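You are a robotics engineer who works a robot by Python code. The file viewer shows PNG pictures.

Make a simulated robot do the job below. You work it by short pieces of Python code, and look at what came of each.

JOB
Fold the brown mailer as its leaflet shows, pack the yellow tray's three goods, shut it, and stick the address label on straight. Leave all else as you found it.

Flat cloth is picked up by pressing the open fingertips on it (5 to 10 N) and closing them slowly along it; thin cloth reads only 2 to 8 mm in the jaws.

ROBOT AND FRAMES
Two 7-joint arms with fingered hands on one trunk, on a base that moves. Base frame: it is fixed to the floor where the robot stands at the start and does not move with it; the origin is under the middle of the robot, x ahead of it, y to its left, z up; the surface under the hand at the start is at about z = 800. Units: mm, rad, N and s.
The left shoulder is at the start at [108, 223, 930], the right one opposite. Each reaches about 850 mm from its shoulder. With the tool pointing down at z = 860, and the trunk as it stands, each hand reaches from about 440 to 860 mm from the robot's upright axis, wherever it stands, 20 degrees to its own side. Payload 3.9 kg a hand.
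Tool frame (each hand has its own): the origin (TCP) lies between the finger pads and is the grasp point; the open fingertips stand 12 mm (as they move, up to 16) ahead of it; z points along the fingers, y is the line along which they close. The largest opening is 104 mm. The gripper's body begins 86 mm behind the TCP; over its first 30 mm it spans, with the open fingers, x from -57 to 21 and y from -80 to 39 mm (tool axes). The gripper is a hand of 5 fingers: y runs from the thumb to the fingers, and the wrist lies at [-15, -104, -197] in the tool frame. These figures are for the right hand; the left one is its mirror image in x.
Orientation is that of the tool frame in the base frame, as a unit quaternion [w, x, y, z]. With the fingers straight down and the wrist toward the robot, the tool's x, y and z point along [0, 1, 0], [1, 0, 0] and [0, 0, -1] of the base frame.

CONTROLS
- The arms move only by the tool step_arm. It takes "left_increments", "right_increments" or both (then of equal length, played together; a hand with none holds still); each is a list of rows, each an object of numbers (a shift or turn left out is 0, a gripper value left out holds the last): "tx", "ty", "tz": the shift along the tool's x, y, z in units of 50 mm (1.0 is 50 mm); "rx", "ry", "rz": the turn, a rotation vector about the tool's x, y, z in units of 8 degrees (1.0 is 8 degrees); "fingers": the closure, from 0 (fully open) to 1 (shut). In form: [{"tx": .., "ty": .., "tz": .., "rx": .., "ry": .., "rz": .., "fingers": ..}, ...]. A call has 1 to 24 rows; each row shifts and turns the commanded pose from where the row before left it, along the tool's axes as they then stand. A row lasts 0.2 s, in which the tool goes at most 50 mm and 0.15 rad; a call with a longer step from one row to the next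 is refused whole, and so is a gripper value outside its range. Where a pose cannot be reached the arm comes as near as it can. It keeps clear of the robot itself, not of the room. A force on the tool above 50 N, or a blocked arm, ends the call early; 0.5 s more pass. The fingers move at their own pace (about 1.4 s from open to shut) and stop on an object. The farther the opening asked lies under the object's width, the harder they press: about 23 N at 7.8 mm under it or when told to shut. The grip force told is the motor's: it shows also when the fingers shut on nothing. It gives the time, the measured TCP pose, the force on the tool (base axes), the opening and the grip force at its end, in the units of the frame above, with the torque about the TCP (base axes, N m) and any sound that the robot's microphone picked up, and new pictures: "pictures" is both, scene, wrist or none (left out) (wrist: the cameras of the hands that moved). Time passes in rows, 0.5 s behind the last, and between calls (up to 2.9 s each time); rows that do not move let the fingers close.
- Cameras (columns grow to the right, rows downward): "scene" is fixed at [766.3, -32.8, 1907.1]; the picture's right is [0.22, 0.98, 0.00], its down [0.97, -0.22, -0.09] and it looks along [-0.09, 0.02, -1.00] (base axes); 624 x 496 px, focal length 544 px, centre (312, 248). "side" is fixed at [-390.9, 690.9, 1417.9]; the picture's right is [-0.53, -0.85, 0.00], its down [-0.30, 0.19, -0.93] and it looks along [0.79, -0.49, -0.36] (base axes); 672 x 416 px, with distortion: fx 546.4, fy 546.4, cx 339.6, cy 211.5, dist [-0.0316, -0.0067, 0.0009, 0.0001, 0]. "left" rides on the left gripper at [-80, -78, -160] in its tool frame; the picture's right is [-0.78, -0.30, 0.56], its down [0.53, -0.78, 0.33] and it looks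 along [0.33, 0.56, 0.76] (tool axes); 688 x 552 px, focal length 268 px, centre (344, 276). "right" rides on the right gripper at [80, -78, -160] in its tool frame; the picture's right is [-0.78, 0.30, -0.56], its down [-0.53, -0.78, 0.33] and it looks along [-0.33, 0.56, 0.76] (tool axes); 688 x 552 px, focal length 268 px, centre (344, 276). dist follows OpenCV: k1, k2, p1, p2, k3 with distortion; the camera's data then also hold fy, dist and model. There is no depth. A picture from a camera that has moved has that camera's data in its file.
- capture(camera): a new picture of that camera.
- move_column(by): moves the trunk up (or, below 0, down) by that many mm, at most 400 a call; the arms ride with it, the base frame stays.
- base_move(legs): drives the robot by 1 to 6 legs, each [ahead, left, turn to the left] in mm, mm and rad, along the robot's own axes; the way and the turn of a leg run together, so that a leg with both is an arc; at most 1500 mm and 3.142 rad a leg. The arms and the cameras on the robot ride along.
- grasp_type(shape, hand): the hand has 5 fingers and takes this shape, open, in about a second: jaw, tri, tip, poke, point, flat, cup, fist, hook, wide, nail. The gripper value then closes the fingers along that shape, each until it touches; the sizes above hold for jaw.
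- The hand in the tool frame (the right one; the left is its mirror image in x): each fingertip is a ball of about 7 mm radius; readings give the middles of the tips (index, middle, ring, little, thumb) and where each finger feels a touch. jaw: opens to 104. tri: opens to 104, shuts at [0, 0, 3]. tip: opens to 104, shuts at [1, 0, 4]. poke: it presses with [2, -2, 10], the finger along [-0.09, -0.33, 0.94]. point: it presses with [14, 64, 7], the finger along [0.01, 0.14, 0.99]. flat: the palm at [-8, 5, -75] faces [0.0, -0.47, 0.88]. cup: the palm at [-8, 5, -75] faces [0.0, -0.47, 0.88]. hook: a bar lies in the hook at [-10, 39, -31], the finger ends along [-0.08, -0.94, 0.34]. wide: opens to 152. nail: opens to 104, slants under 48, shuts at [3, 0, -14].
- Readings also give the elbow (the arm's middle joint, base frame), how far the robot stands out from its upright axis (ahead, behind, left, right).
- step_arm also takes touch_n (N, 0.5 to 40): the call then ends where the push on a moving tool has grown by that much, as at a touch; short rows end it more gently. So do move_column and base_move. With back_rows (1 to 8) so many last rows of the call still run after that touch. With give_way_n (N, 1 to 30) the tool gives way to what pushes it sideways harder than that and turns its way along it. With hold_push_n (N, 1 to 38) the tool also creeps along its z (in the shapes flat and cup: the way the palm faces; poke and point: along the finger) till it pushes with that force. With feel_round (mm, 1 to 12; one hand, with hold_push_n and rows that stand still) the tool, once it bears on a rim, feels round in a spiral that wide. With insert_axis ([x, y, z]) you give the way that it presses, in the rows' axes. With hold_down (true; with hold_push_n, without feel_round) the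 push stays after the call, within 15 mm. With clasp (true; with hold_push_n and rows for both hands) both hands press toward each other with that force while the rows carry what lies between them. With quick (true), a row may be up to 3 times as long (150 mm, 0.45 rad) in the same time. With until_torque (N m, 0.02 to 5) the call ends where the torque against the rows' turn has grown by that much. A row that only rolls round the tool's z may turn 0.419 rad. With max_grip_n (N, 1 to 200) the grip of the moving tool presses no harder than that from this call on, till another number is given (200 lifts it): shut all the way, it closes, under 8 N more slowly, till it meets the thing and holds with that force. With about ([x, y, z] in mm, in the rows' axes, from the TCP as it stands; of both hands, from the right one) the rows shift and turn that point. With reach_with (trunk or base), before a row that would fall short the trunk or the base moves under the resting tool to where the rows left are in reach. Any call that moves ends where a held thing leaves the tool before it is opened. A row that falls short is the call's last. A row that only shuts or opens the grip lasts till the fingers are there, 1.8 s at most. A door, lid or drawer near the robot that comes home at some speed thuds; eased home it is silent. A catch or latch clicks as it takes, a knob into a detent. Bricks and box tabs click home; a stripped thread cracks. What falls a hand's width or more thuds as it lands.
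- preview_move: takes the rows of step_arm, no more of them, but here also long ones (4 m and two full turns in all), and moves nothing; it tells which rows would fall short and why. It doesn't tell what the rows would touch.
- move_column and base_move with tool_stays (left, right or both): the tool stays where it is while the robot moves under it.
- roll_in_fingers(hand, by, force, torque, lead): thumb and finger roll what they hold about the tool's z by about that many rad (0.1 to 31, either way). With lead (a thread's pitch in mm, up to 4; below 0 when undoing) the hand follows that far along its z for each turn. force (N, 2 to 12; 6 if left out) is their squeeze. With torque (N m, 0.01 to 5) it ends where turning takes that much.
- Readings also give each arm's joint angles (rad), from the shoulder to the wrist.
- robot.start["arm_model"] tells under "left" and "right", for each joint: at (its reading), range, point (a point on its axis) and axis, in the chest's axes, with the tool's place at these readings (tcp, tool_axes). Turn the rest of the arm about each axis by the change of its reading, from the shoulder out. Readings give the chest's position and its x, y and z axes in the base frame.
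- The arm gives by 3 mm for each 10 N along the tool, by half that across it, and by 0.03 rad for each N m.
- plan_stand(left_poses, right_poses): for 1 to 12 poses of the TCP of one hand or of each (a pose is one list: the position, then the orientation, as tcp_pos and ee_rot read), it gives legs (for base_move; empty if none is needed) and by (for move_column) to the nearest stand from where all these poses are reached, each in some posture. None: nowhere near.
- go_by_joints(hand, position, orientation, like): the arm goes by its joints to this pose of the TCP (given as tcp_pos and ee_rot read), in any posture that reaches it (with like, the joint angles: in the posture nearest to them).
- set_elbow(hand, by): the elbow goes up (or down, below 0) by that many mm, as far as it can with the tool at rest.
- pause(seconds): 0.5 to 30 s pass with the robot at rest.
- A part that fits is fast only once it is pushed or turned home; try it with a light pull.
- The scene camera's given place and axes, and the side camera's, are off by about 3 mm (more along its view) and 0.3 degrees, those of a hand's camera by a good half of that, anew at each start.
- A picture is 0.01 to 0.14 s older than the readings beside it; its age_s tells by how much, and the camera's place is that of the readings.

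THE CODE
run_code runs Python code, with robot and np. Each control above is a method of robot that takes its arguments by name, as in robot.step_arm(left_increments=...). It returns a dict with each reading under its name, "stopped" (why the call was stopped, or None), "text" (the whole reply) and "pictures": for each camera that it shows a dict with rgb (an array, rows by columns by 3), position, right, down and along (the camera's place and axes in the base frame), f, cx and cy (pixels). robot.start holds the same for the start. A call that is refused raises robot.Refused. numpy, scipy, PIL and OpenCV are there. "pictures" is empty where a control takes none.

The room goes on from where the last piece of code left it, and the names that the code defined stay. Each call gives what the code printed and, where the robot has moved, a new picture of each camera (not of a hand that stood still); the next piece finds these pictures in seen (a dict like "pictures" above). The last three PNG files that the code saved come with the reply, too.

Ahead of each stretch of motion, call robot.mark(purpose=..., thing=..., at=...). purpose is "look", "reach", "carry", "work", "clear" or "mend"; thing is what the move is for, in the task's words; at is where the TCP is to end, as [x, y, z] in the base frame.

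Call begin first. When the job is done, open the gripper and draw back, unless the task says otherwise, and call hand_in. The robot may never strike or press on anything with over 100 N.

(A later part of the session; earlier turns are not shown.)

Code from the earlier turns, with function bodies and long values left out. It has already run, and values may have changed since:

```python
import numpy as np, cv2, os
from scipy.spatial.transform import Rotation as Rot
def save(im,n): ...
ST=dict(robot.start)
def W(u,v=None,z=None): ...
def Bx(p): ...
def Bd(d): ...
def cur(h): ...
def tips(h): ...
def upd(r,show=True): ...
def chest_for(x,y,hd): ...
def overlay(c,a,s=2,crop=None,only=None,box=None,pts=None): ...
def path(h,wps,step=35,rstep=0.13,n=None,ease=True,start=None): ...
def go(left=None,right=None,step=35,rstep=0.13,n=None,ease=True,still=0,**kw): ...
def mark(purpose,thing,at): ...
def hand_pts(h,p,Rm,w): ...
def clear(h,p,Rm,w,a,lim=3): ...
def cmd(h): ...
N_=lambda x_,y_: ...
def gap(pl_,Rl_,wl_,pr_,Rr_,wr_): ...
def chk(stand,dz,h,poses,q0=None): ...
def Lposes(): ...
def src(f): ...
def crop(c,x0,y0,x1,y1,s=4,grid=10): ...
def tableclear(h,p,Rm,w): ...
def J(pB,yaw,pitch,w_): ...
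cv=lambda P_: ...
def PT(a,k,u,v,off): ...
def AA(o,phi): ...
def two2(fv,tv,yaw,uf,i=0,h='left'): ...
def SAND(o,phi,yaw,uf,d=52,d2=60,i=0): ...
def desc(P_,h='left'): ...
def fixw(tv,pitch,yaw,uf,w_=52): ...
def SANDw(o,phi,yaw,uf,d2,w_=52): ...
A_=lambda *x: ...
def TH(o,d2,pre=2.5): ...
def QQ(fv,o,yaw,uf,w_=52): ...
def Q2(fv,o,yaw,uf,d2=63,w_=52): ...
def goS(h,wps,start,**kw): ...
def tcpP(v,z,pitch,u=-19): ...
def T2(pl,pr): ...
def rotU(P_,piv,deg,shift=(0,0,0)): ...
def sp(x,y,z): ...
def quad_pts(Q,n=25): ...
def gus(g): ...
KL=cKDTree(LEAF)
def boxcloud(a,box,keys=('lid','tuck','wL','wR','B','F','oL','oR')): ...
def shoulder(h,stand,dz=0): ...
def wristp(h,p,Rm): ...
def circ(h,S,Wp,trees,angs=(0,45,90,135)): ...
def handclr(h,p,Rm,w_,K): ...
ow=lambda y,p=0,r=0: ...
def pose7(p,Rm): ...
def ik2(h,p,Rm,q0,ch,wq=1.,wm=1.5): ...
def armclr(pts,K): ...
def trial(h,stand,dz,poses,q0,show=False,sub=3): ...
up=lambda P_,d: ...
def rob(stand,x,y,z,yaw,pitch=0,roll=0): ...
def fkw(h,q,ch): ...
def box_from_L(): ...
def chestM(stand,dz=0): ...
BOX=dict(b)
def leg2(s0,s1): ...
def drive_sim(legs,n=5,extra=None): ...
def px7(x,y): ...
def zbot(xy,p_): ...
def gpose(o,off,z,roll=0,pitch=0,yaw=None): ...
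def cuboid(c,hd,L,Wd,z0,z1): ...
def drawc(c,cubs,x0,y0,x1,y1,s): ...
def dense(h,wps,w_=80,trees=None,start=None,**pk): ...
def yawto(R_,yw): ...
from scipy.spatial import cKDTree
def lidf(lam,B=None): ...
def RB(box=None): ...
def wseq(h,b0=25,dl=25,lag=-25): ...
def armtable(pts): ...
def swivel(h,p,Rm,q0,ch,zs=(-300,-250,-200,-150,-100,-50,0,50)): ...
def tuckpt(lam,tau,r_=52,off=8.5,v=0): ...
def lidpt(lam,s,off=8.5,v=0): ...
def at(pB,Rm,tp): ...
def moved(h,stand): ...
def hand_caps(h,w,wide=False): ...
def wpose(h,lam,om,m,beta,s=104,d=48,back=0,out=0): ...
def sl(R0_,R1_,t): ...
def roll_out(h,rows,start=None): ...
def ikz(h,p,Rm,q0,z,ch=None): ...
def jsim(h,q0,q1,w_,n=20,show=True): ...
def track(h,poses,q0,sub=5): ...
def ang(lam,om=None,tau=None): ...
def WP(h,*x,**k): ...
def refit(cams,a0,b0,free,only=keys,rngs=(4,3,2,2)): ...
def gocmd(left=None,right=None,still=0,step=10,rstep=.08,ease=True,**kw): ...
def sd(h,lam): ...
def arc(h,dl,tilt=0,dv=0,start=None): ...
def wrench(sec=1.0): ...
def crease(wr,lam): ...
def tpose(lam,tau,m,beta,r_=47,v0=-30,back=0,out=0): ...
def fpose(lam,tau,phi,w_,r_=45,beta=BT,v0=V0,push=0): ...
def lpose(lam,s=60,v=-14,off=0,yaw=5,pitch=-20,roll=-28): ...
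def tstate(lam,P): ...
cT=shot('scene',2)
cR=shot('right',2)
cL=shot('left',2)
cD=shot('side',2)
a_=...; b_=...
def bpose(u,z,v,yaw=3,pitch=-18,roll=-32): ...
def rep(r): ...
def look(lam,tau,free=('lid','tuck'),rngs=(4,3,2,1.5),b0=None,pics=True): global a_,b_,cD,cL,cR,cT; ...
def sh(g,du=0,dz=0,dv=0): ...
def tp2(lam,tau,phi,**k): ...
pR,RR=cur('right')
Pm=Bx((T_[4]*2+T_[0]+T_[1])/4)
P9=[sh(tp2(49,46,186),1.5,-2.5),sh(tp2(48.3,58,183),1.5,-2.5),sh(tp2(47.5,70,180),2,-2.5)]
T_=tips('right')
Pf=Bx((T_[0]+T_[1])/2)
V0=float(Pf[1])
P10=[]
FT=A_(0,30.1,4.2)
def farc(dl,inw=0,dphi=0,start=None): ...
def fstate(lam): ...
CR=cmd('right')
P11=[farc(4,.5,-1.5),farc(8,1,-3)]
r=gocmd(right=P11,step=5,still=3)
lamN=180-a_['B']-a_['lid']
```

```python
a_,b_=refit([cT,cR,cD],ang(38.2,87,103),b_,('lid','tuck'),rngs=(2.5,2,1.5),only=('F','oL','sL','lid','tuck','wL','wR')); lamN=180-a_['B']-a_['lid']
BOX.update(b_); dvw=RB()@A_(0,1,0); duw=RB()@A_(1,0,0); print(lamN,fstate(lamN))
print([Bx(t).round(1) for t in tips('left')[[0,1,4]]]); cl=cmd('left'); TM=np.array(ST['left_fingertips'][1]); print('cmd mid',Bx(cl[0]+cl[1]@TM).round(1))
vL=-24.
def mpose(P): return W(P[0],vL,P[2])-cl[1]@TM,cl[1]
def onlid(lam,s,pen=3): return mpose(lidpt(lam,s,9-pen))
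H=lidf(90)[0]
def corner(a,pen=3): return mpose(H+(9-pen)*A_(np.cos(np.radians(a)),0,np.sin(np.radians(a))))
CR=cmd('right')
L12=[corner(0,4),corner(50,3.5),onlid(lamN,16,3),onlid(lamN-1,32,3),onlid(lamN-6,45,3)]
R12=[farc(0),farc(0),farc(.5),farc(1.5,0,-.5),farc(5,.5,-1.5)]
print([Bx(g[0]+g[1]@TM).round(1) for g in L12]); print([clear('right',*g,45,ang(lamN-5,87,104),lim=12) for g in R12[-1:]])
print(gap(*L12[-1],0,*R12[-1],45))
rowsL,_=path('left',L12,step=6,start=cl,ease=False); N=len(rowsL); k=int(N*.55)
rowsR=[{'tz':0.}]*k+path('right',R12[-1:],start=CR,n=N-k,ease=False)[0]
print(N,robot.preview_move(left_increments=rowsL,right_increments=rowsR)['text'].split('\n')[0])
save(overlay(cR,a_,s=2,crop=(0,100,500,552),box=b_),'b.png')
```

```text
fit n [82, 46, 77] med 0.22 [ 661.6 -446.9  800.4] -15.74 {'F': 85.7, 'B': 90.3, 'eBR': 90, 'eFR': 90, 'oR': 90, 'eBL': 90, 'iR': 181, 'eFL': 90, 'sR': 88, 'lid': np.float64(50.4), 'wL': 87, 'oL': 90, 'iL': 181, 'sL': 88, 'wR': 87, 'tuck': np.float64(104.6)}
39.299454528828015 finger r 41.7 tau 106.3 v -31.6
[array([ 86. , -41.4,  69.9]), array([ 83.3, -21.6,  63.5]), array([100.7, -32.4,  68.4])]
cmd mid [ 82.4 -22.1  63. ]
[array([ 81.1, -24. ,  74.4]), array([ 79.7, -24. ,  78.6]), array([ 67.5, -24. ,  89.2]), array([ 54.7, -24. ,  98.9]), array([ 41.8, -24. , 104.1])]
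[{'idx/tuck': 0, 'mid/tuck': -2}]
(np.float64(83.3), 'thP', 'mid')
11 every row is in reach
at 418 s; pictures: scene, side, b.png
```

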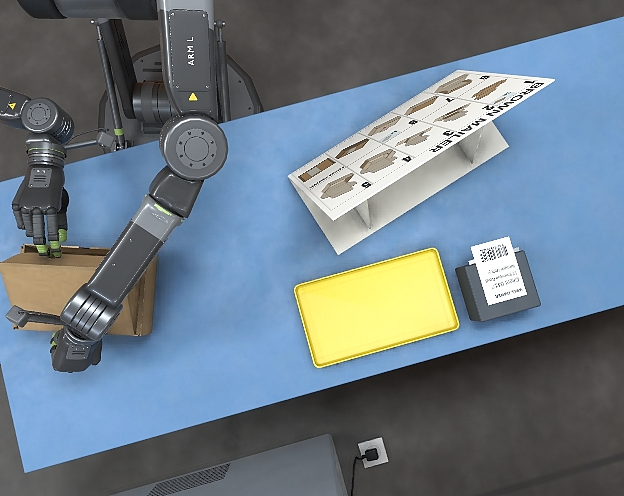

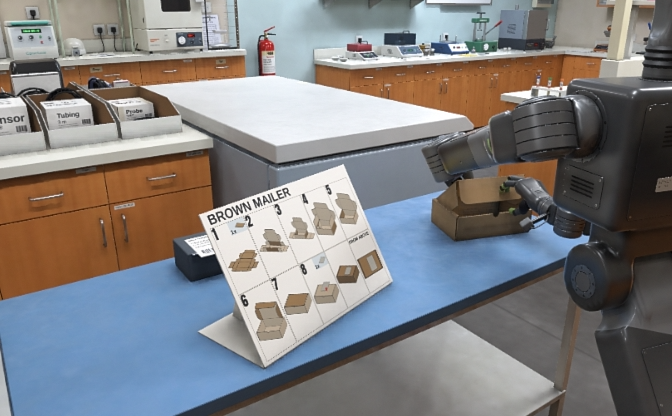

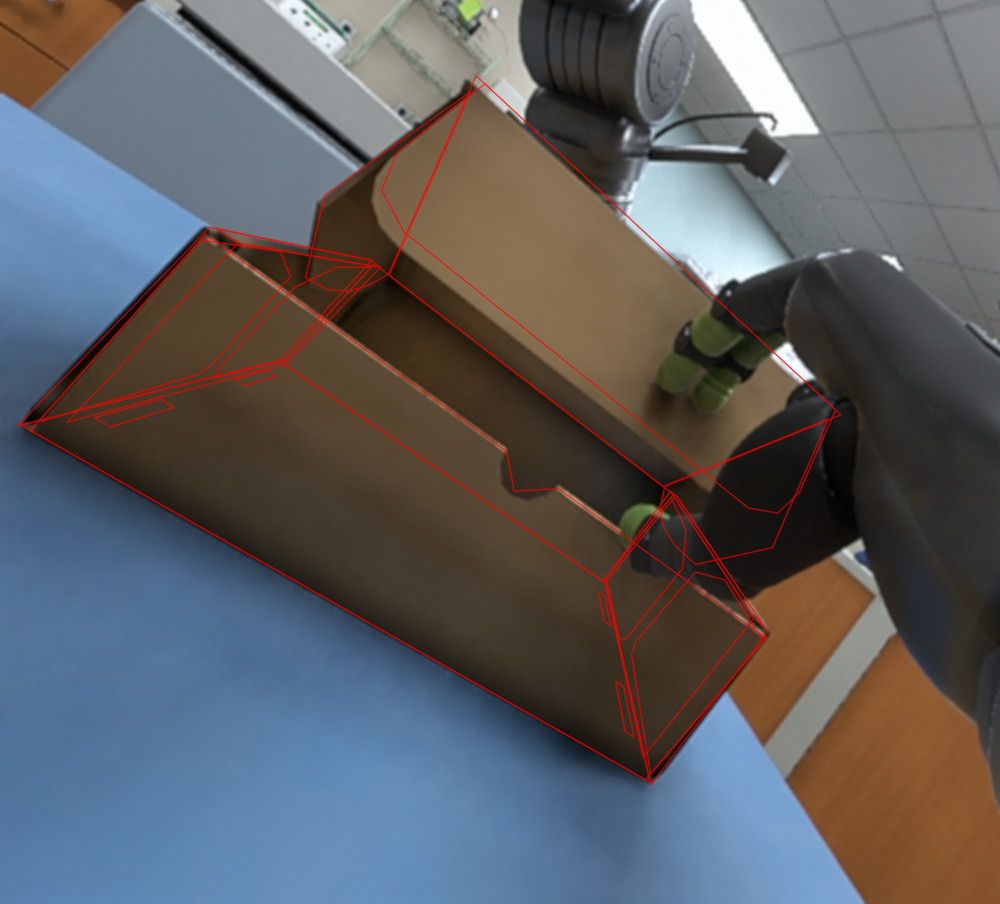

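```python
lamN=38.6
L12=[corner(0,3),corner(50,3),onlid(lamN,16,3),onlid(lamN-1,32,3),onlid(lamN-6,45,3)]
rowsL,_=path('left',L12,step=6,start=cl,ease=False); N=len(rowsL); k=int(N*.6)
rowsR=[{'tz':0.}]*k+path('right',[farc(4.5,0,-1.5)],start=CR,n=N-k,ease=False)[0]
mark('work','brown mailer (shut the lid, tuck inside)',L12[-1][0])
r=upd(robot.step_arm(left_increments=rowsL+[{'tz':0.}]*3,right_increments=rowsR+[{'tz':0.}]*3)); rep(r)
print([Bx(t).round(1) for t in tips('left')[[0,1,4]]])
look(33,106,rngs=(3,2,1.5)); lamN=180-a_['B']-a_['lid']; print(fstate(lamN))
```

```text
t 421.2 stopped: None
  l tcpB [ 46.3 -31.4 110.7] F [ 6.3 -0.4  5.6] w 0.0 gf 22.1 idx [ 46.5 -40.9 112.4] th [ 56.2 -32.1 112.4]
  r tcpB [-89.  -36.5  97.5] F [-3.  -1.1  0.3] w 44.4 gf 0.1 idx [-70.4 -23.9 118.1] th [-103.5  -39.6   71.5]
   | left_mean force: [4.74, -1.25, 4.6]
   | left_touch: [-, [8.0, -0.9, 1.2], -, -, -]
   | right_mean force: [-3.26, 0.43, 0.95]
   | right_touch: [[3.8, 31.5, 11.8], [-13.0, 28.2, 12.5], -, -, -]
   | left joints allow a turn about the tool's z of: [1.047, -1.222]
   | right joints allow a turn about the tool's z of: [1.396, -5.236]
left F [4.9 0.1 4.6] M [ 0.05 -0.04 -0.07]
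right F [-3.3 -0.5  1. ] M [ 0.02 -0.07  0.01]
[array([ 46.5, -40.9, 112.4]), array([ 40.8, -20.9, 108.7]), array([ 56.2, -32.1, 112.4])]
fit n [98, 45, 86] med 0.34 [ 656.8 -446.3  800.4] -15.39 {'F': 85.7, 'B': 90.3, 'eBR': 90, 'eFR': 90, 'oR': 90, 'eBL': 90, 'iR': 181, 'eFL': 90, 'sR': 88, 'lid': np.float64(55.7), 'wL': 87, 'oL': 90, 'iL': 181, 'sL': 88, 'wR': 87, 'tuck': np.float64(111.9)}
lam 34.0 tau 111.9 shift [-4.8 -0.7  0. ] 0.4
finger r 43.6 tau 107.0 v -32.5
at 423 s; pictures: scene, right, left, side, b.png, c.png
```

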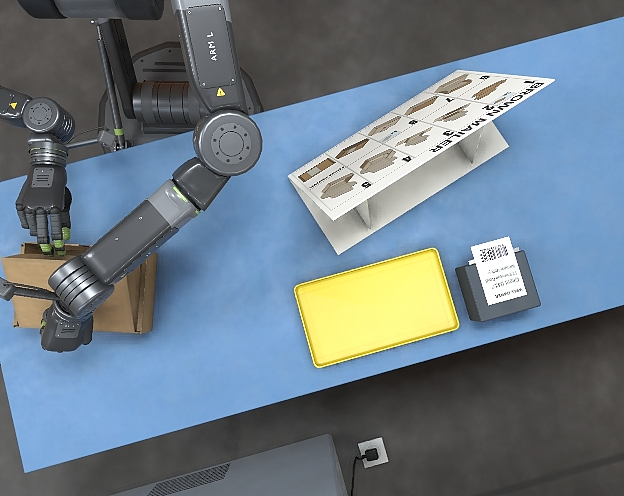

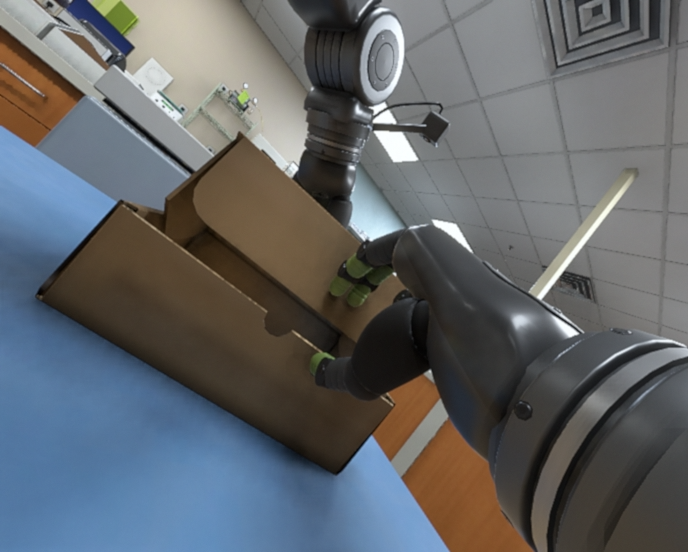

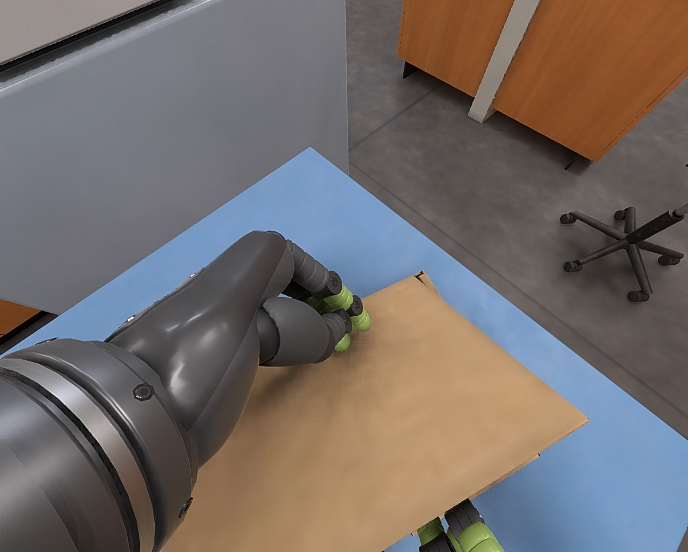

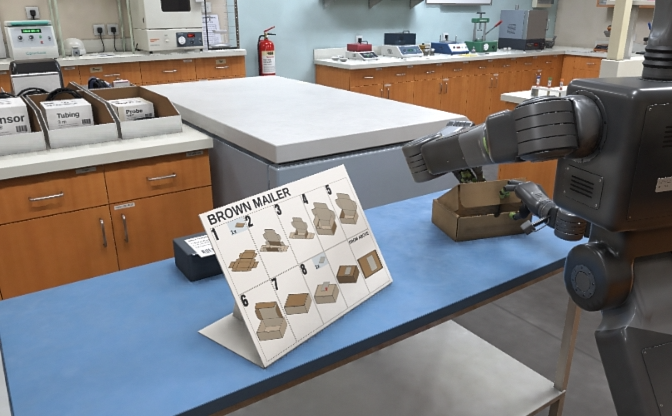

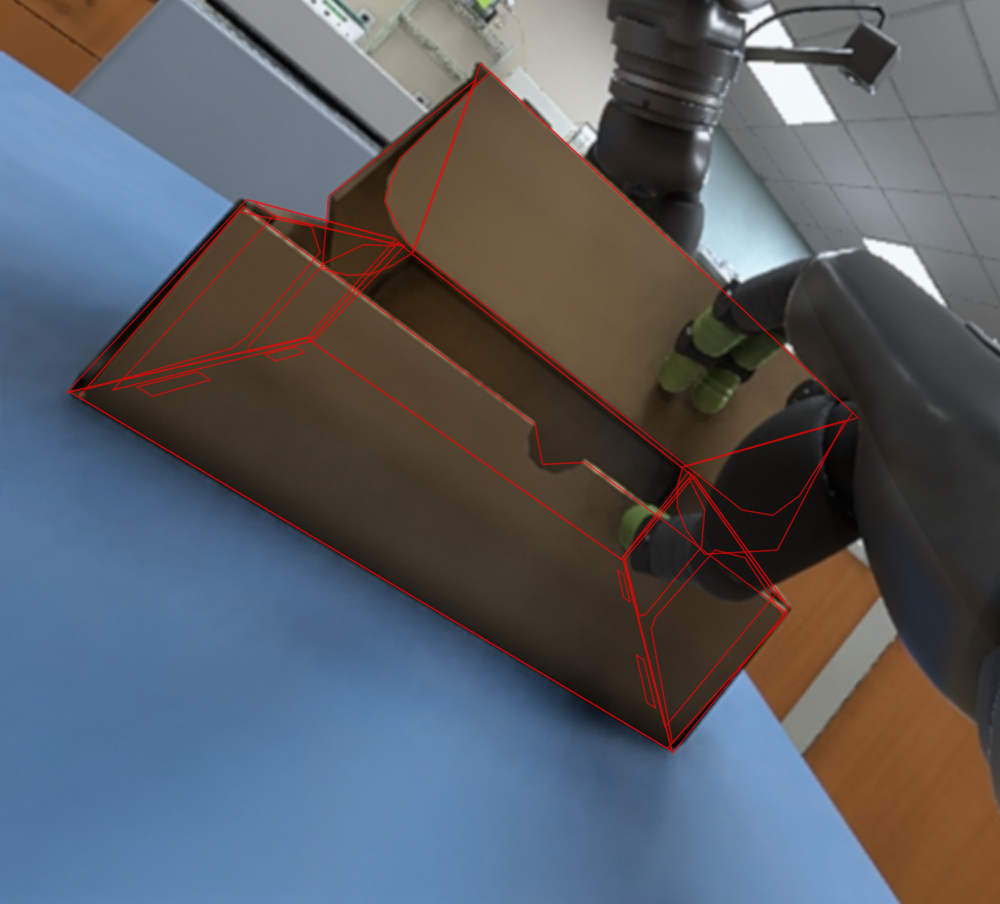

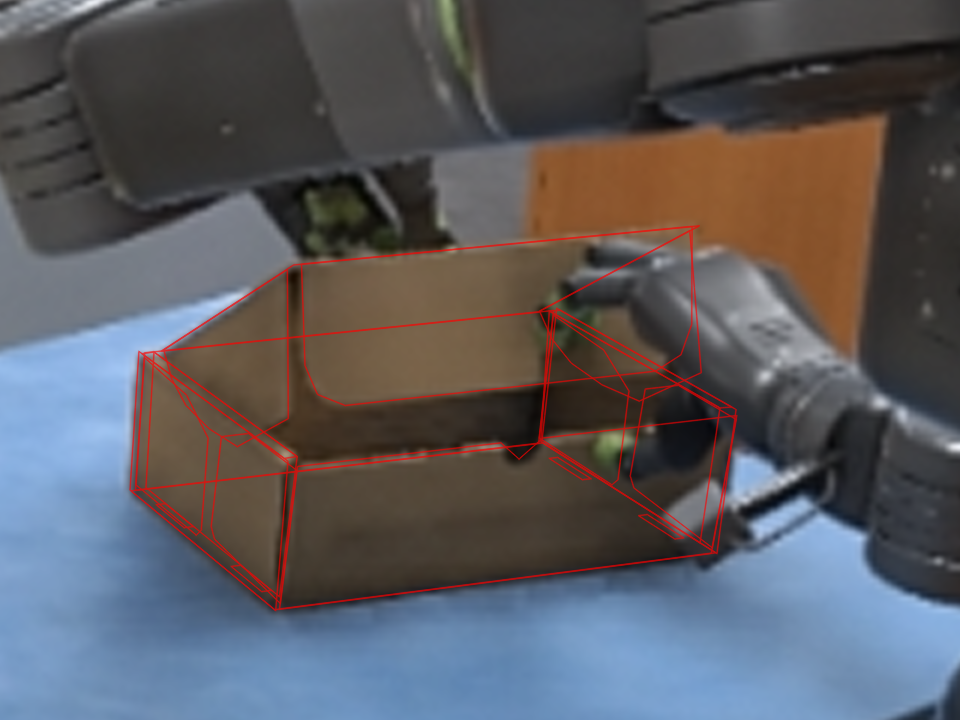

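```python
BOX.update(b_); dvw=RB()@A_(0,1,0); duw=RB()@A_(1,0,0)
cl=cmd('left'); CR=cmd('right'); TM=np.array(ST['left_fingertips'][1]); H,e,n=lidf(34)
Pc=Bx(cl[0]+cl[1]@TM); Pm=Bx(tips('left')[1]); print('s',(Pm-H)@e,'off',-(Pm-H)@n,'cmd',(Pc-H)@e,-(Pc-H)@n,fstate(34))
vL=float(Pc[1]); s_=float((Pc-H)@e); o_=float(-(Pc-H)@n)
L13=[mpose(lidpt(l,s,o_-dp)) for l,s,dp in ((28,s_+1,.3),(21,s_+2,.8))]
R13=[farc(5,-1.5,-1),farc(11,-3,-2)]
for g,l in zip(R13,(28,21)): print(Bx(g[0]+g[1]@FT).round(1),clear('right',*g,45,ang(l,87,107),lim=12),tableclear('right',*g,45))
gocmd(left=L13,right=R13,step=5,preview=True)
mark('work','brown mailer (shut the lid, tuck inside)',L13[-1][0])
r=gocmd(left=L13,right=R13,step=5,still=3); rep(r)
look(22,107,rngs=(3,2,1.5)); lamN=180-a_['B']-a_['lid']; print(fstate(lamN))
save(crop(cR,100,130,420,420,3),'a.png')
```

```text
s 44.58081191147453 off 11.26258177319424 cmd 44.07324522658904 7.884214785527653 finger r 41.6 tau 113.0 v -31.4
[-68.8 -30.1 109.2] {'idx/tuck': -1, 'mid/tuck': -3} ('th', 54.3)
[-73.1 -30.1  94.1] {'idx/tuck': 1, 'mid/tuck': -2} ('th', 39.8)
7 every row is in reach
t 426.9 stopped: None
  l tcpB [ 43.4 -31.3 102.9] F [4.1 0.1 5.6] w 0.0 gf 22.3 idx [ 41.5 -39.5 104.3] th [ 55.5 -30.9 102.2]
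  r tcpB [-95.6 -34.8  71.5] F [-4.1 -0.   0.7] w 45.3 gf 0.1 idx [-76.  -22.5  91.8] th [-111.   -37.9   46. ]
   | left_mean force: [4.57, -0.02, 5.56]
   | left_touch: [-, [10.9, -4.9, 0.1], -, -, -]
   | right_mean force: [-3.29, 1.65, -0.24]
   | right_touch: [[3.6, 31.1, 12.1], [-12.8, 34.3, 8.6], -, -, -]
   | left joints allow a turn about the tool's z of: [1.222, -1.222]
   | right joints allow a turn about the tool's z of: [1.571, -5.236]
left F [4.4 1.2 5.6] M [ 0.06  0.02 -0.06]
right F [-3.6  0.7 -0.2] M [-0.03 -0.09  0.03]
fit n [88, 45, 124] med 0.29 [ 656.  -445.2  800.4] -15.43 {'F': 85.7, 'B': 90.3, 'eBR': 90, 'eFR': 90, 'oR': 90, 'eBL': 90, 'iR': 181, 'eFL': 90, 'sR': 88, 'lid': np.float64(68.3), 'wL': 87, 'oL': 90, 'iL': 181, 'sL': 88, 'wR': 87, 'tuck': np.float64(107.7)}
lam 21.4 tau 107.7 shift [-1.1  0.9  0. ] -0.0
finger r 37.3 tau 107.0 v -31.0
at 427 s; pictures: scene, right, left, side, b.png, c.png, a.png
```

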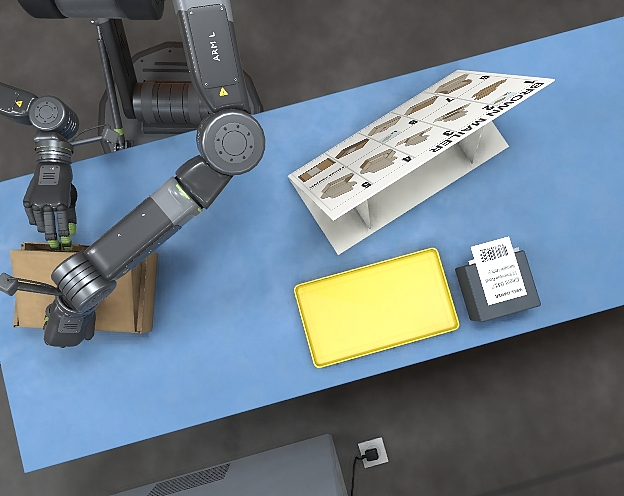

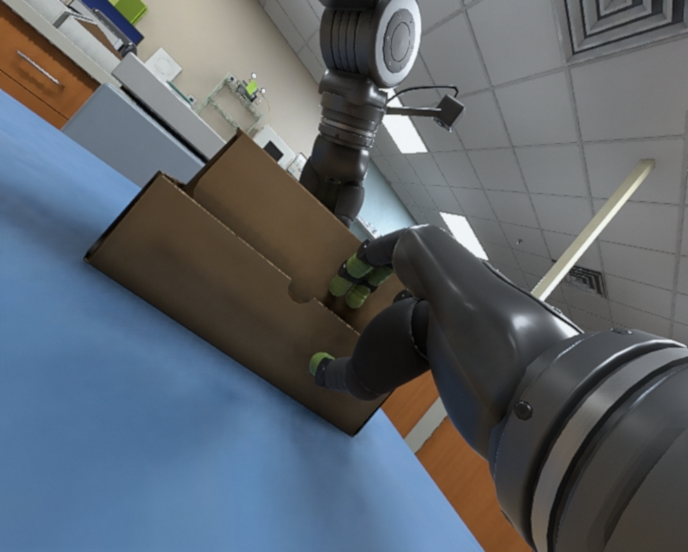

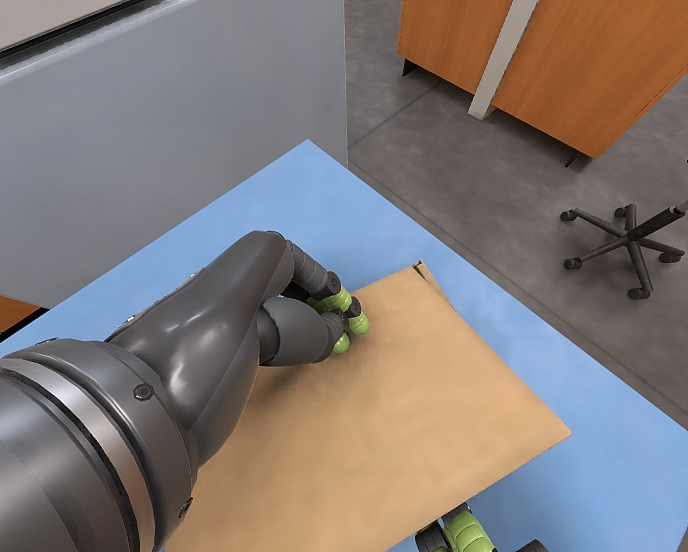

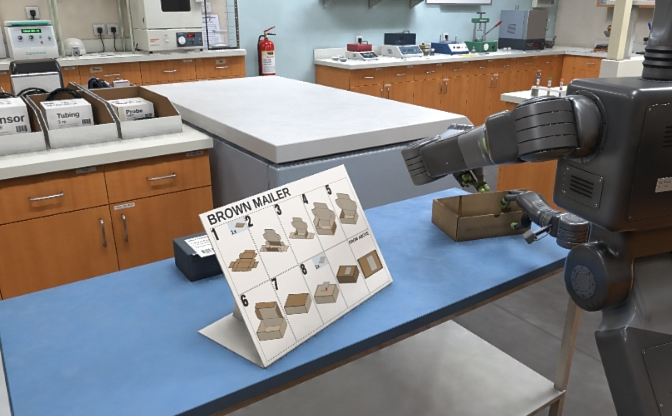

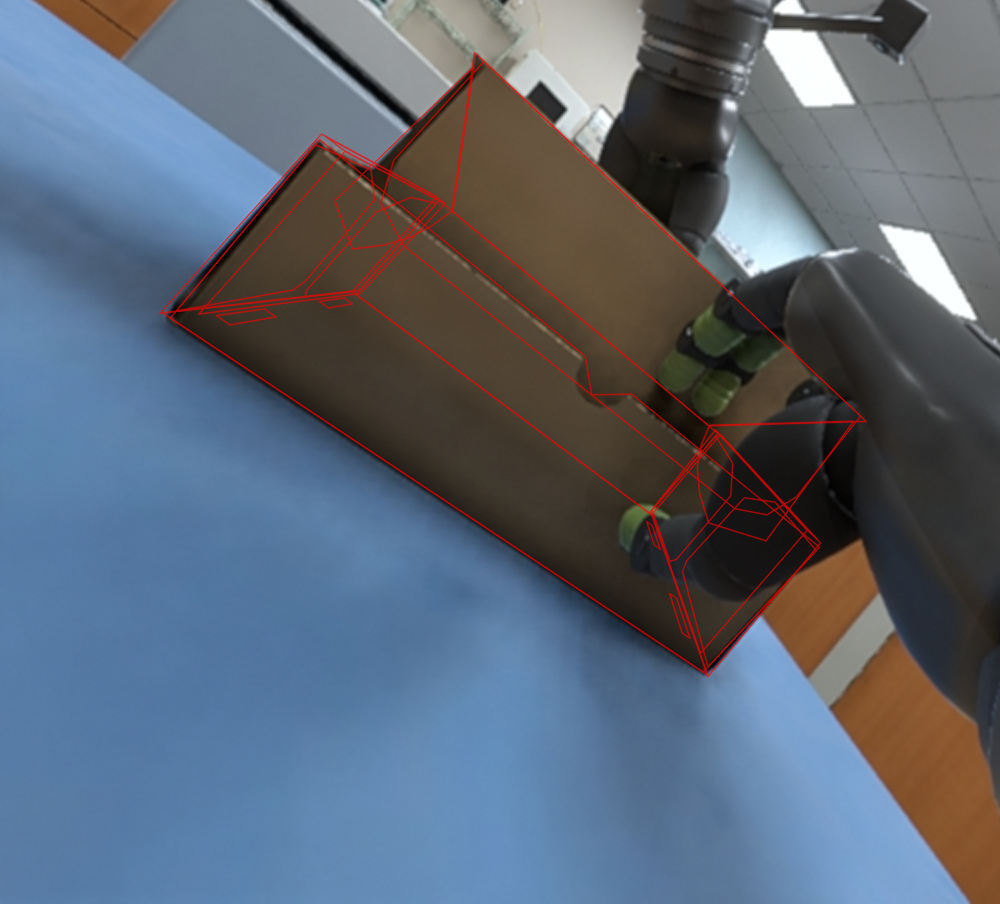

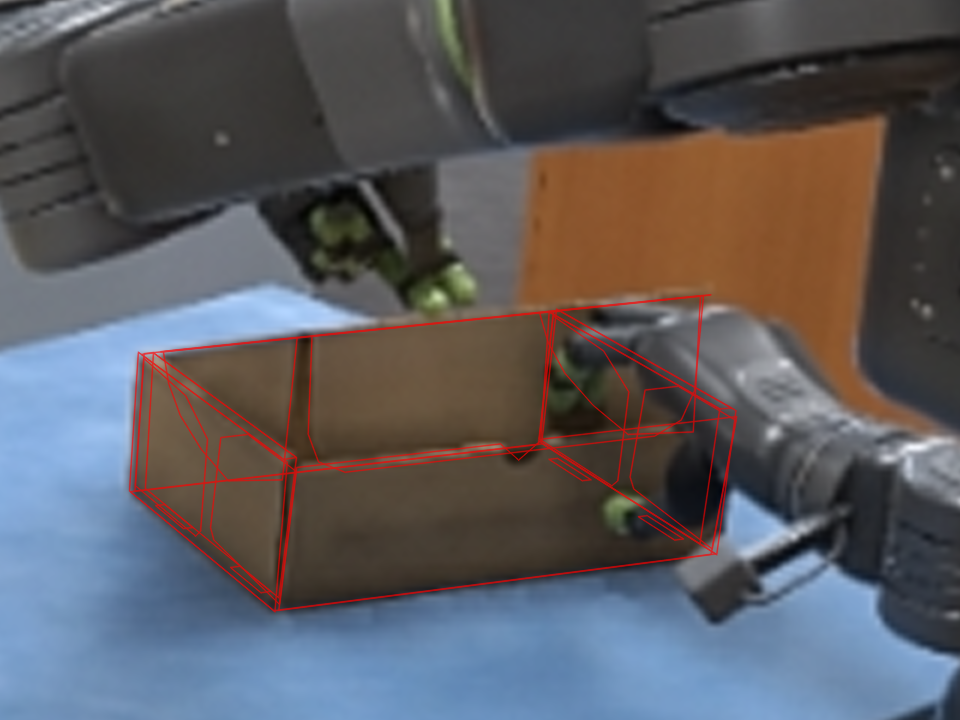

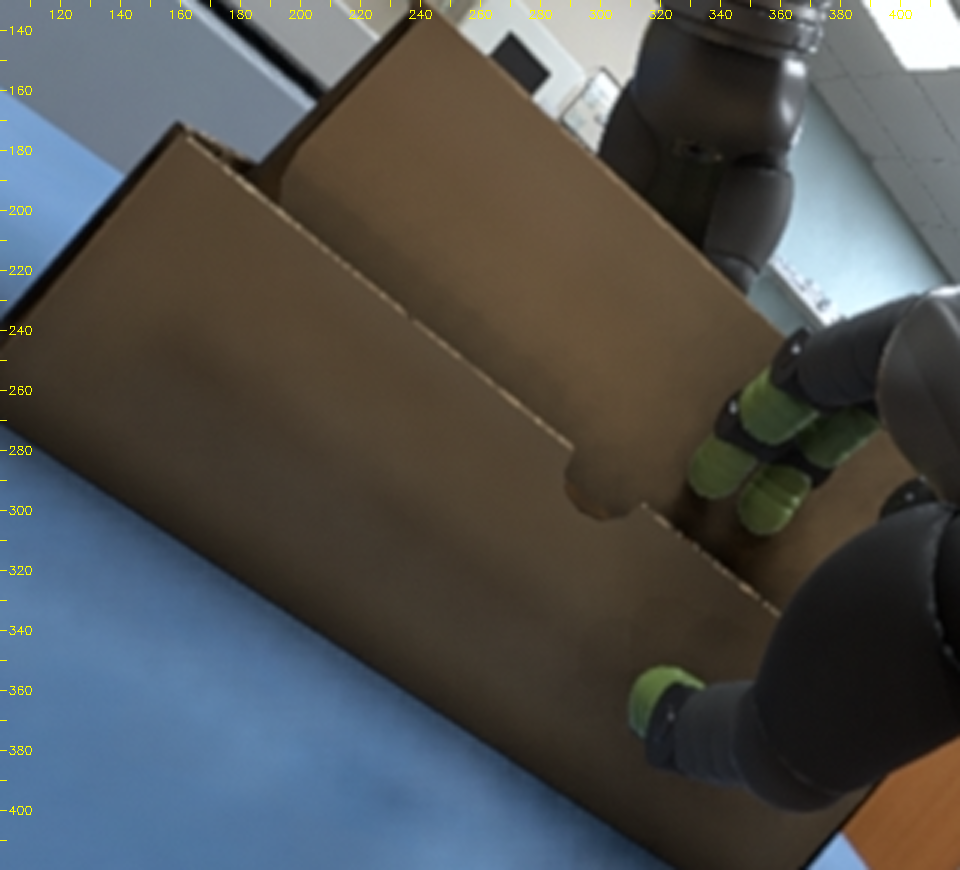

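```python
BOX.update(b_); dvw=RB()@A_(0,1,0); duw=RB()@A_(1,0,0)
LAB=np.array([[740.3,289.7,870.9],[736.8,366.0,871.9],[852.6,371.7,873.0],[856.2,294.3,872.6]])
lx=(LAB[2]+LAB[3]-LAB[0]-LAB[1]); lx[2]=0; lx/=np.linalg.norm(lx); ly=A_(-lx[1],lx[0],0); lhd=np.degrees(np.arctan2(lx[1],lx[0])); print(lhd)
PP=LAB[0]+12.5*lx+13*ly; PP[2]=871.8
def labpose(yaw,pitch,back=0,dz=0,dx=0):
    Rm=ow(yaw,pitch,0); d=A_(np.cos(np.radians(yaw)),np.sin(np.radians(yaw)),0)
    return PP-back*d+A_(dx,0,dz)-3.3*Rm[:,2],Rm
KBc=cKDTree(boxcloud(ang(0,88,90),BOX)); KB=KBc
qR=np.array(ST['right_joint angles']); qL=np.array(ST['left_joint angles']); print(qR,qL)
for yaw in (88,95,102): print(yaw,handclr('right',*labpose(yaw,63),3,KL),handclr('right',*labpose(yaw,63,back=50),30,KL),handclr('right',*labpose(yaw,63,back=120,dx=30),30,KL))
def chestZ(stand,dz):
    cp,cR=chest_for(*stand); f=A_(np.cos(stand[2]),np.sin(stand[2]),0); return cp+[0,0,dz]-0.28*dz*f,cR
chestM_old=chestM
def chestM(stand,dz=0): return chestZ(stand,dz)
for st,dz in (((152,-162,45),0),((152,-162,45),-100),((152,-120,55),0),((152,-120,55),-100),((152,-80,60),0),((152,-60,70),0),((152,-100,75),0),((152,-100,75),-100)):
    stand_=(st[0],st[1],np.radians(st[2]))
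    seq=[(A_(620,-400,980),ow(50,55)),(A_(790,-150,930),ow(80,58)),(A_(800,120,900),ow(97,62)),labpose(97,63,back=45),labpose(97,63)]
    print(st,dz,trial('right',stand_,dz,seq,qR))
```

```text
2.5453528169823705
[ 0.335  0.459 -1.258  1.881 -1.143 -1.203  1.494] [ 1.159  0.262 -1.269  1.166  1.155 -0.909  0.897]
88 ('cam', 0) ('cam', 34) ('cam', 90)
95 ('cam', 25) ('cam', 57) ('cam', 126)
102 ('cam', 50) ('cam', 83) ('thB', 152)
(152, -162, 45) 0 [222.8, 0.0, 1.6, 40.0, 45.0]
(152, -162, 45) -100 [148.93, 0.0, 1.58, 11.0, 15.0]
(152, -120, 55) 0 [160.29, 0.0, 1.6, -15.0, 28.0]
(152, -120, 55) -100 [95.08, 0.0, 1.6, -5.0, 10.0]
(152, -80, 60) 0 [135.08, 0.0, 1.57, -8.0, 30.0]
(152, -60, 70) 0 [139.02, 0.0, 1.51, 7.0, 34.0]
(152, -100, 75) 0 [145.59, 0.0, 1.54, 9.0, 32.0]
(152, -100, 75) -100 [172.3, 0.0, 1.64, 33.0, 20.0]
at 427 s; pictures: none, as the robot has not moved
```

```python
look(21.4,107)
save(cL['rgb'] if isinstance(cL,dict) else cL,'a.png')
print('cl',Bx(cl[0]).round(1),'TM',TM.round(1),'vL',vL)
c2=cmd('left'); print('cmd L',Bx(c2[0]).round(1),'cur',Bx(cur('left')[0]).round(1))
print('tips L',Bx(tips('left')).round(1)); print('tips R',Bx(tips('right')).round(1))
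print('R axes box',(RB.T@cur('right')[1]).round(2) if 'RB' in globals() else None)
print('L axes box',(RB.T@cur('left')[1]).round(2))
for l in (21.4,15,10,5,0): print(l,lidpt(l,46,7).round(1),lidpt(l,55,7).round(1))
```

```text
fit n [88, 45, 124] med 0.28 [ 656.  -445.2  800.4] -15.45 {'F': 85.7, 'B': 90.3, 'eBR': 90, 'eFR': 90, 'oR': 90, 'eBL': 90, 'iR': 181, 'eFL': 90, 'sR': 88, 'lid': np.float64(68.3), 'wL': 87, 'oL': 90, 'iL': 181, 'sL': 88, 'wR': 87, 'tuck': np.float64(107.9)}
lam 21.4 tau 107.9 shift [0. 0. 0.] -0.0
cl [ 50.6 -31.8 107.6] TM [10.  -6.3 -2.1] vL -20.442752432089318
cmd L [ 41.9 -32.4  99.9] cur [ 44.6 -32.1 102.9]
Traceback (most recent call last):
  File "code271", line 5, in <module>
    print('tips L',Bx(tips('left')).round(1)); print('tips R',Bx(tips('right')).round(1))
                   ~~^^^^^^^^^^^^^^
  File "code7", line 14, in Bx
    eu,ev=frame(BOX['th']); d=np.asarray(p,float)-BOX['c']; return np.array([d@eu,d@ev,d[2]])
                                                                   ~~~~~~~~^^^^^^^^^^^^^^^^^^
ValueError: setting an array element with a sequence. The requested array has an inhomogeneous shape after 1 dimensions. The detected shape was (3,) + inhomogeneous part.
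at 427 s; pictures: scene, side, b.png, c.png, a.png
```

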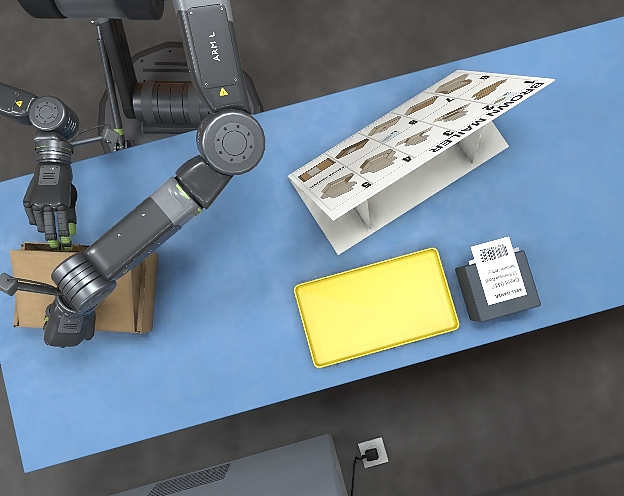

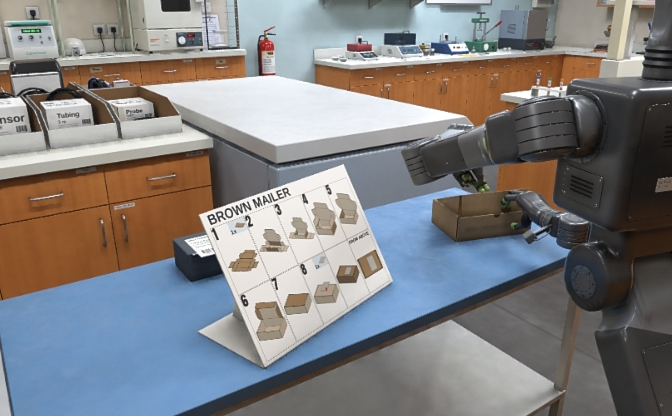

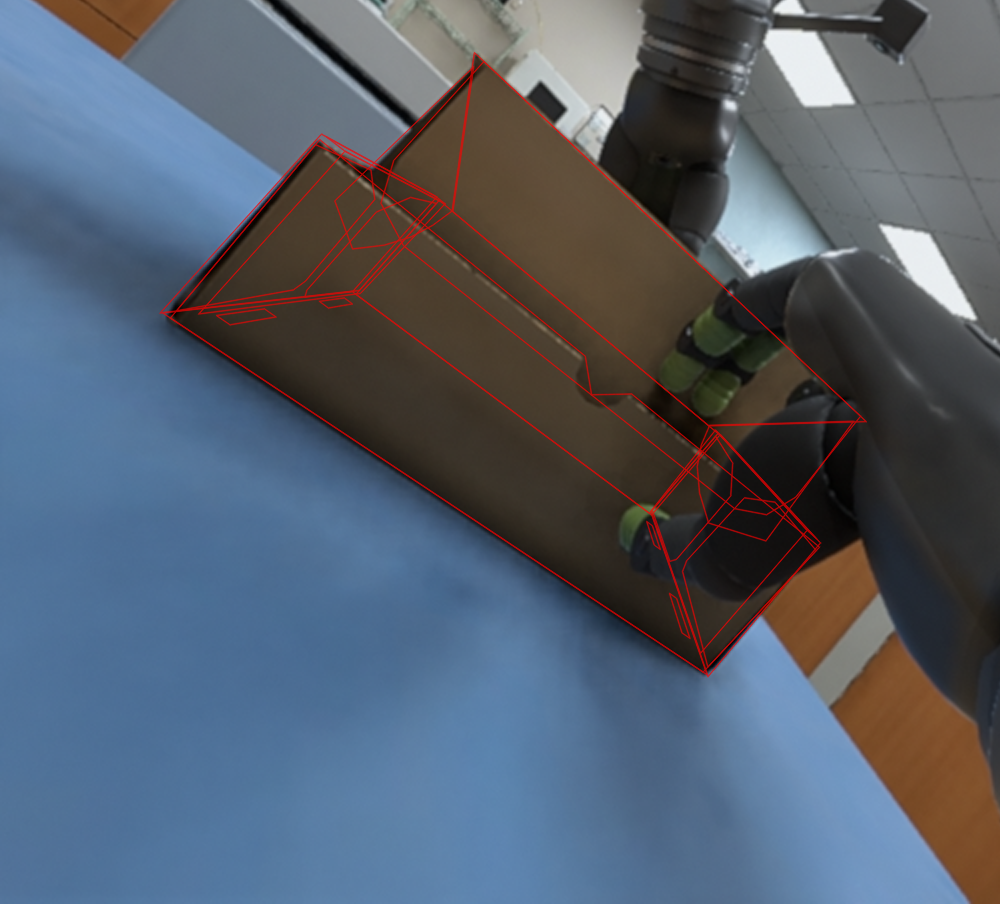

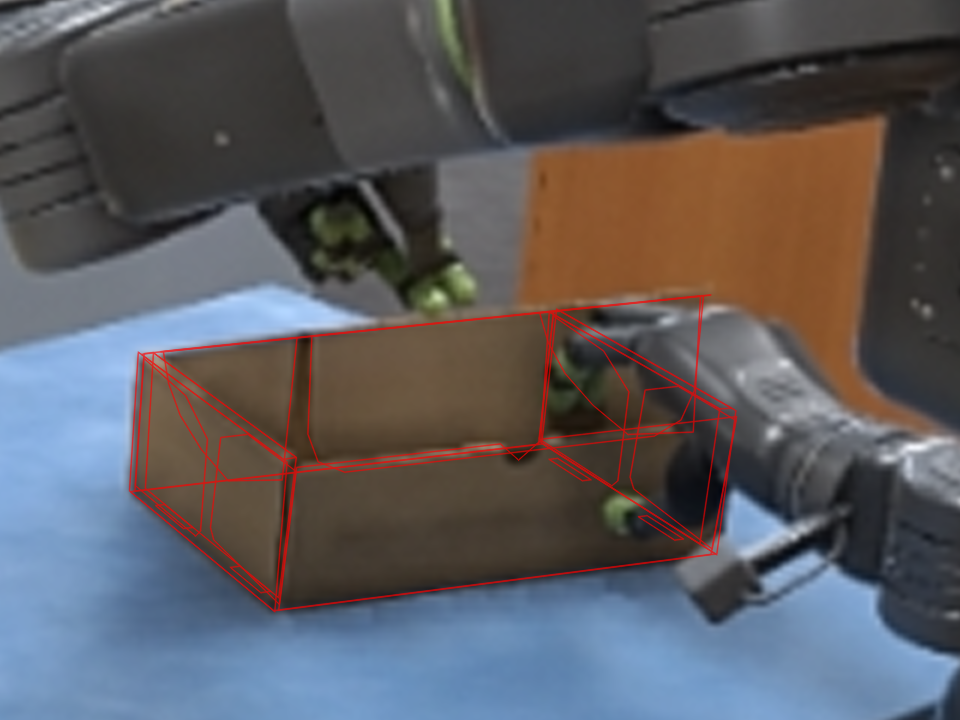

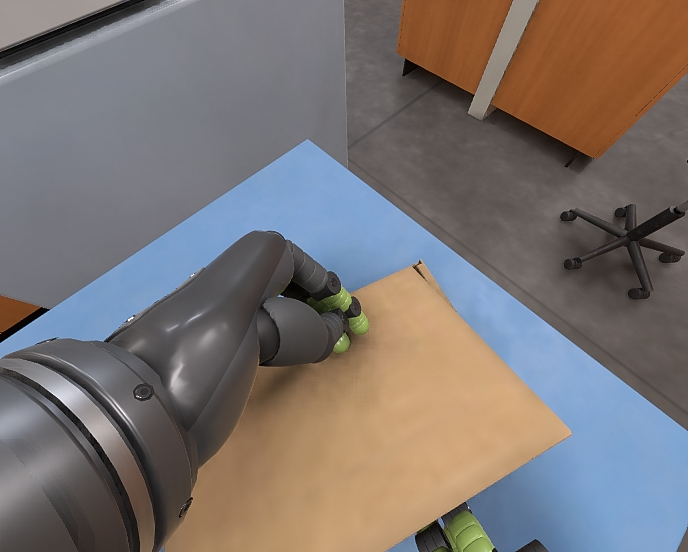

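```python
Bm=lambda X: np.array([Bx(x) for x in X])
print('tips L',Bm(tips('left')).round(1)); print('tips R',Bm(tips('right')).round(1))
print('R axes box',np.array([Bd(x) for x in cur('right')[1].T]).round(2))
print('L axes box',np.array([Bd(x) for x in cur('left')[1].T]).round(2))
for l in (21.4,15,10,5,0): print(l,lidpt(l,46,7).round(1),lidpt(l,55,7).round(1))
cl=cmd('left'); print(Bx(cl[0]+cl[1]@TM).round(1)); print(Bx(cmd('right')[0]).round(1),Bx(cur('right')[0]).round(1))
print({k:ST[k] for k in ST if 'force' in k or 'touch' in k})
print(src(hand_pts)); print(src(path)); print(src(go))
```

```text
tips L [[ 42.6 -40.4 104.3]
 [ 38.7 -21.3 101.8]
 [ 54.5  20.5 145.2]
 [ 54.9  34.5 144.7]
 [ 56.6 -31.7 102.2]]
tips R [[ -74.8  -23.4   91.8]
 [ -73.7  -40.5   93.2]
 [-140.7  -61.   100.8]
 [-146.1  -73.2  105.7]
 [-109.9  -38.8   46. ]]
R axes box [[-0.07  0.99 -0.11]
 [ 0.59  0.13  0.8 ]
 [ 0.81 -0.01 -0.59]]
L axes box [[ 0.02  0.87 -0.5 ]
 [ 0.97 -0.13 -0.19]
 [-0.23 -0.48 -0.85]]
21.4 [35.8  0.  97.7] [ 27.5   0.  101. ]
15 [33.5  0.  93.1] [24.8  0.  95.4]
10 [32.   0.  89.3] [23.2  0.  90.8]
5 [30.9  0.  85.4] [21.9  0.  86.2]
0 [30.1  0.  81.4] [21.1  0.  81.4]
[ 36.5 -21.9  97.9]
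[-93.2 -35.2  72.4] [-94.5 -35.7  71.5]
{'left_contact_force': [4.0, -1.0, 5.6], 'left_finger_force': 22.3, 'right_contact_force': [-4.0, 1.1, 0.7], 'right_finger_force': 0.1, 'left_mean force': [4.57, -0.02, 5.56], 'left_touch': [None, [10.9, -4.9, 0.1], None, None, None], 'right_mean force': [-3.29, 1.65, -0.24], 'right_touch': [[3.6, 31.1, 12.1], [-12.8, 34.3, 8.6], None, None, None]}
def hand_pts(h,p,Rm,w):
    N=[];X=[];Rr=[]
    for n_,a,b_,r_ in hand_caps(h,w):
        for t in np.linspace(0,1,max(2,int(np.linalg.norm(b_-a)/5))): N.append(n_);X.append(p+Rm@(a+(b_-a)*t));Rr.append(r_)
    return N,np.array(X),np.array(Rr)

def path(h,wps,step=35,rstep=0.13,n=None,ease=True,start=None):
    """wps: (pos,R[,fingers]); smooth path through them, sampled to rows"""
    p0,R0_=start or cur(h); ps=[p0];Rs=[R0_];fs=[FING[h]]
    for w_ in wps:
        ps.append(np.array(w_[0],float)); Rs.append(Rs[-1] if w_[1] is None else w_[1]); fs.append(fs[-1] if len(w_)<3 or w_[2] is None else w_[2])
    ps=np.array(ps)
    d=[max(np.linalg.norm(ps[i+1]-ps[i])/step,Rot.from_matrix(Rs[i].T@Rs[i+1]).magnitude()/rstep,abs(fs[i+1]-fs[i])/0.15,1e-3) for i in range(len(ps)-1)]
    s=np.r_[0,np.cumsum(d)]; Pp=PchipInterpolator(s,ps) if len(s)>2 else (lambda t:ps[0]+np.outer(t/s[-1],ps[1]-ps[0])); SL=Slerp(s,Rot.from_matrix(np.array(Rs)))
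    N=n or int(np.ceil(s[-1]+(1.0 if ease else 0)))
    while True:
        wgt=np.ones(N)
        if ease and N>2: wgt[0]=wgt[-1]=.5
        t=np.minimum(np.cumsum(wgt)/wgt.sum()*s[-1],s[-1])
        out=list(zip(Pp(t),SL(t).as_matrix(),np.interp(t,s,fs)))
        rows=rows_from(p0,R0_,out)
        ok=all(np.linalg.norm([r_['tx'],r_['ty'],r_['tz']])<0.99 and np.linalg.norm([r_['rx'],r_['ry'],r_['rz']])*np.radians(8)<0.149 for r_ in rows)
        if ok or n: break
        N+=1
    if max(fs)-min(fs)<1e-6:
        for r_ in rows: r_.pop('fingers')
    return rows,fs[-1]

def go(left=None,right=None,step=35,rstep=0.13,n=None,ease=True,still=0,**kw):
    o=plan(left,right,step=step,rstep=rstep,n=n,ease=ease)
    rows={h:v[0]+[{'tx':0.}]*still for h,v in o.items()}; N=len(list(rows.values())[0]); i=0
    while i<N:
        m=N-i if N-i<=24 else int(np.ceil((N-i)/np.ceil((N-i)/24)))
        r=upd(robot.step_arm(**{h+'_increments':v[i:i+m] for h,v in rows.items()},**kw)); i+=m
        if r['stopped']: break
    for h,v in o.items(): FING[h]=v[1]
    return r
at 427 s; pictures: scene, side
```

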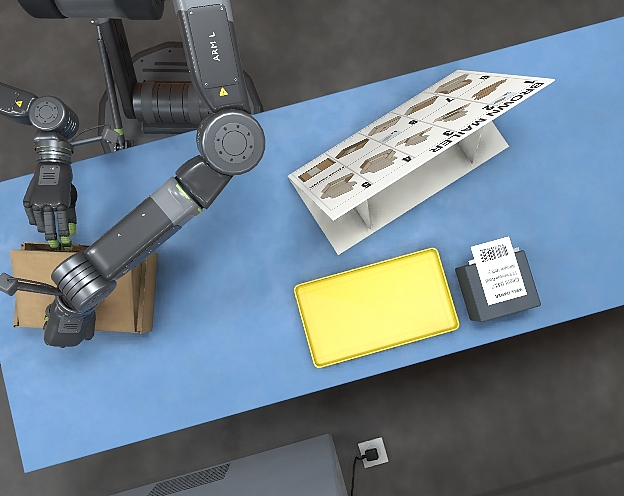

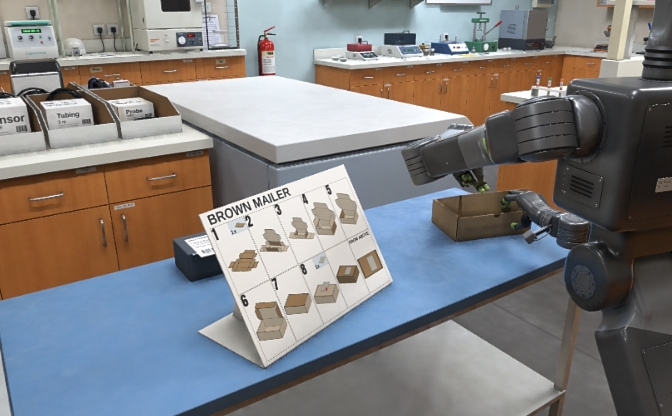

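```python
cr=cmd('right'); gR=sh(cr,du=-38,dz=18)
mark('clear','mailer tuck flap',gR[0])
r=gocmd(right=[gR],step=14,still=0)
print(r['stopped'],r.get('sound'),Bd(r['left_contact_force']).round(1))
cl=cmd('left'); vL=Bx(cl[0]+cl[1]@TM)[1]
look(21.4,98)
print('tips L',Bm(tips('left')).round(1))
```

```text
t 429.4 stopped: None
  l tcpB [ 43.5 -32.6 101.3] F [1.6 0.3 3.6] w 0.0 gf 22.2 idx [ 40.1 -40.1 104.4] th [ 57.9 -32.7 102.6]
  r tcpB [-130.5  -35.2   91.1] F [ 0.3  0.6 -0.1] w 45.9 gf 0.0 idx [-109.6  -23.   111. ] th [-145.9  -38.2   65.6]
   | left_touch: [-, [11.9, -4.7, -1.5], -, -, -]
   | right joints allow a turn about the tool's z of: [1.396, -5.236]
None None [1.6 0.3 3.6]
fit n [116, 47, 127] med 0.36 [ 655.6 -446.8  800.4] -15.46 {'F': 85.7, 'B': 90.3, 'eBR': 90, 'eFR': 90, 'oR': 90, 'eBL': 90, 'iR': 181, 'eFL': 90, 'sR': 88, 'lid': np.float64(68.3), 'wL': 87, 'oL': 90, 'iL': 181, 'sL': 88, 'wR': 87, 'tuck': np.float64(92.6)}
lam 21.4 tau 92.6 shift [ 0.1 -1.6  0. ] -0.0
tips L [[ 40.1 -40.1 104.4]
 [ 36.6 -20.9 100.5]
 [ 54.4  21.6 143.7]
 [ 55.3  34.9 143.9]
 [ 57.9 -32.7 102.6]]
at 429 s; pictures: scene, right, side, b.png, c.png
```

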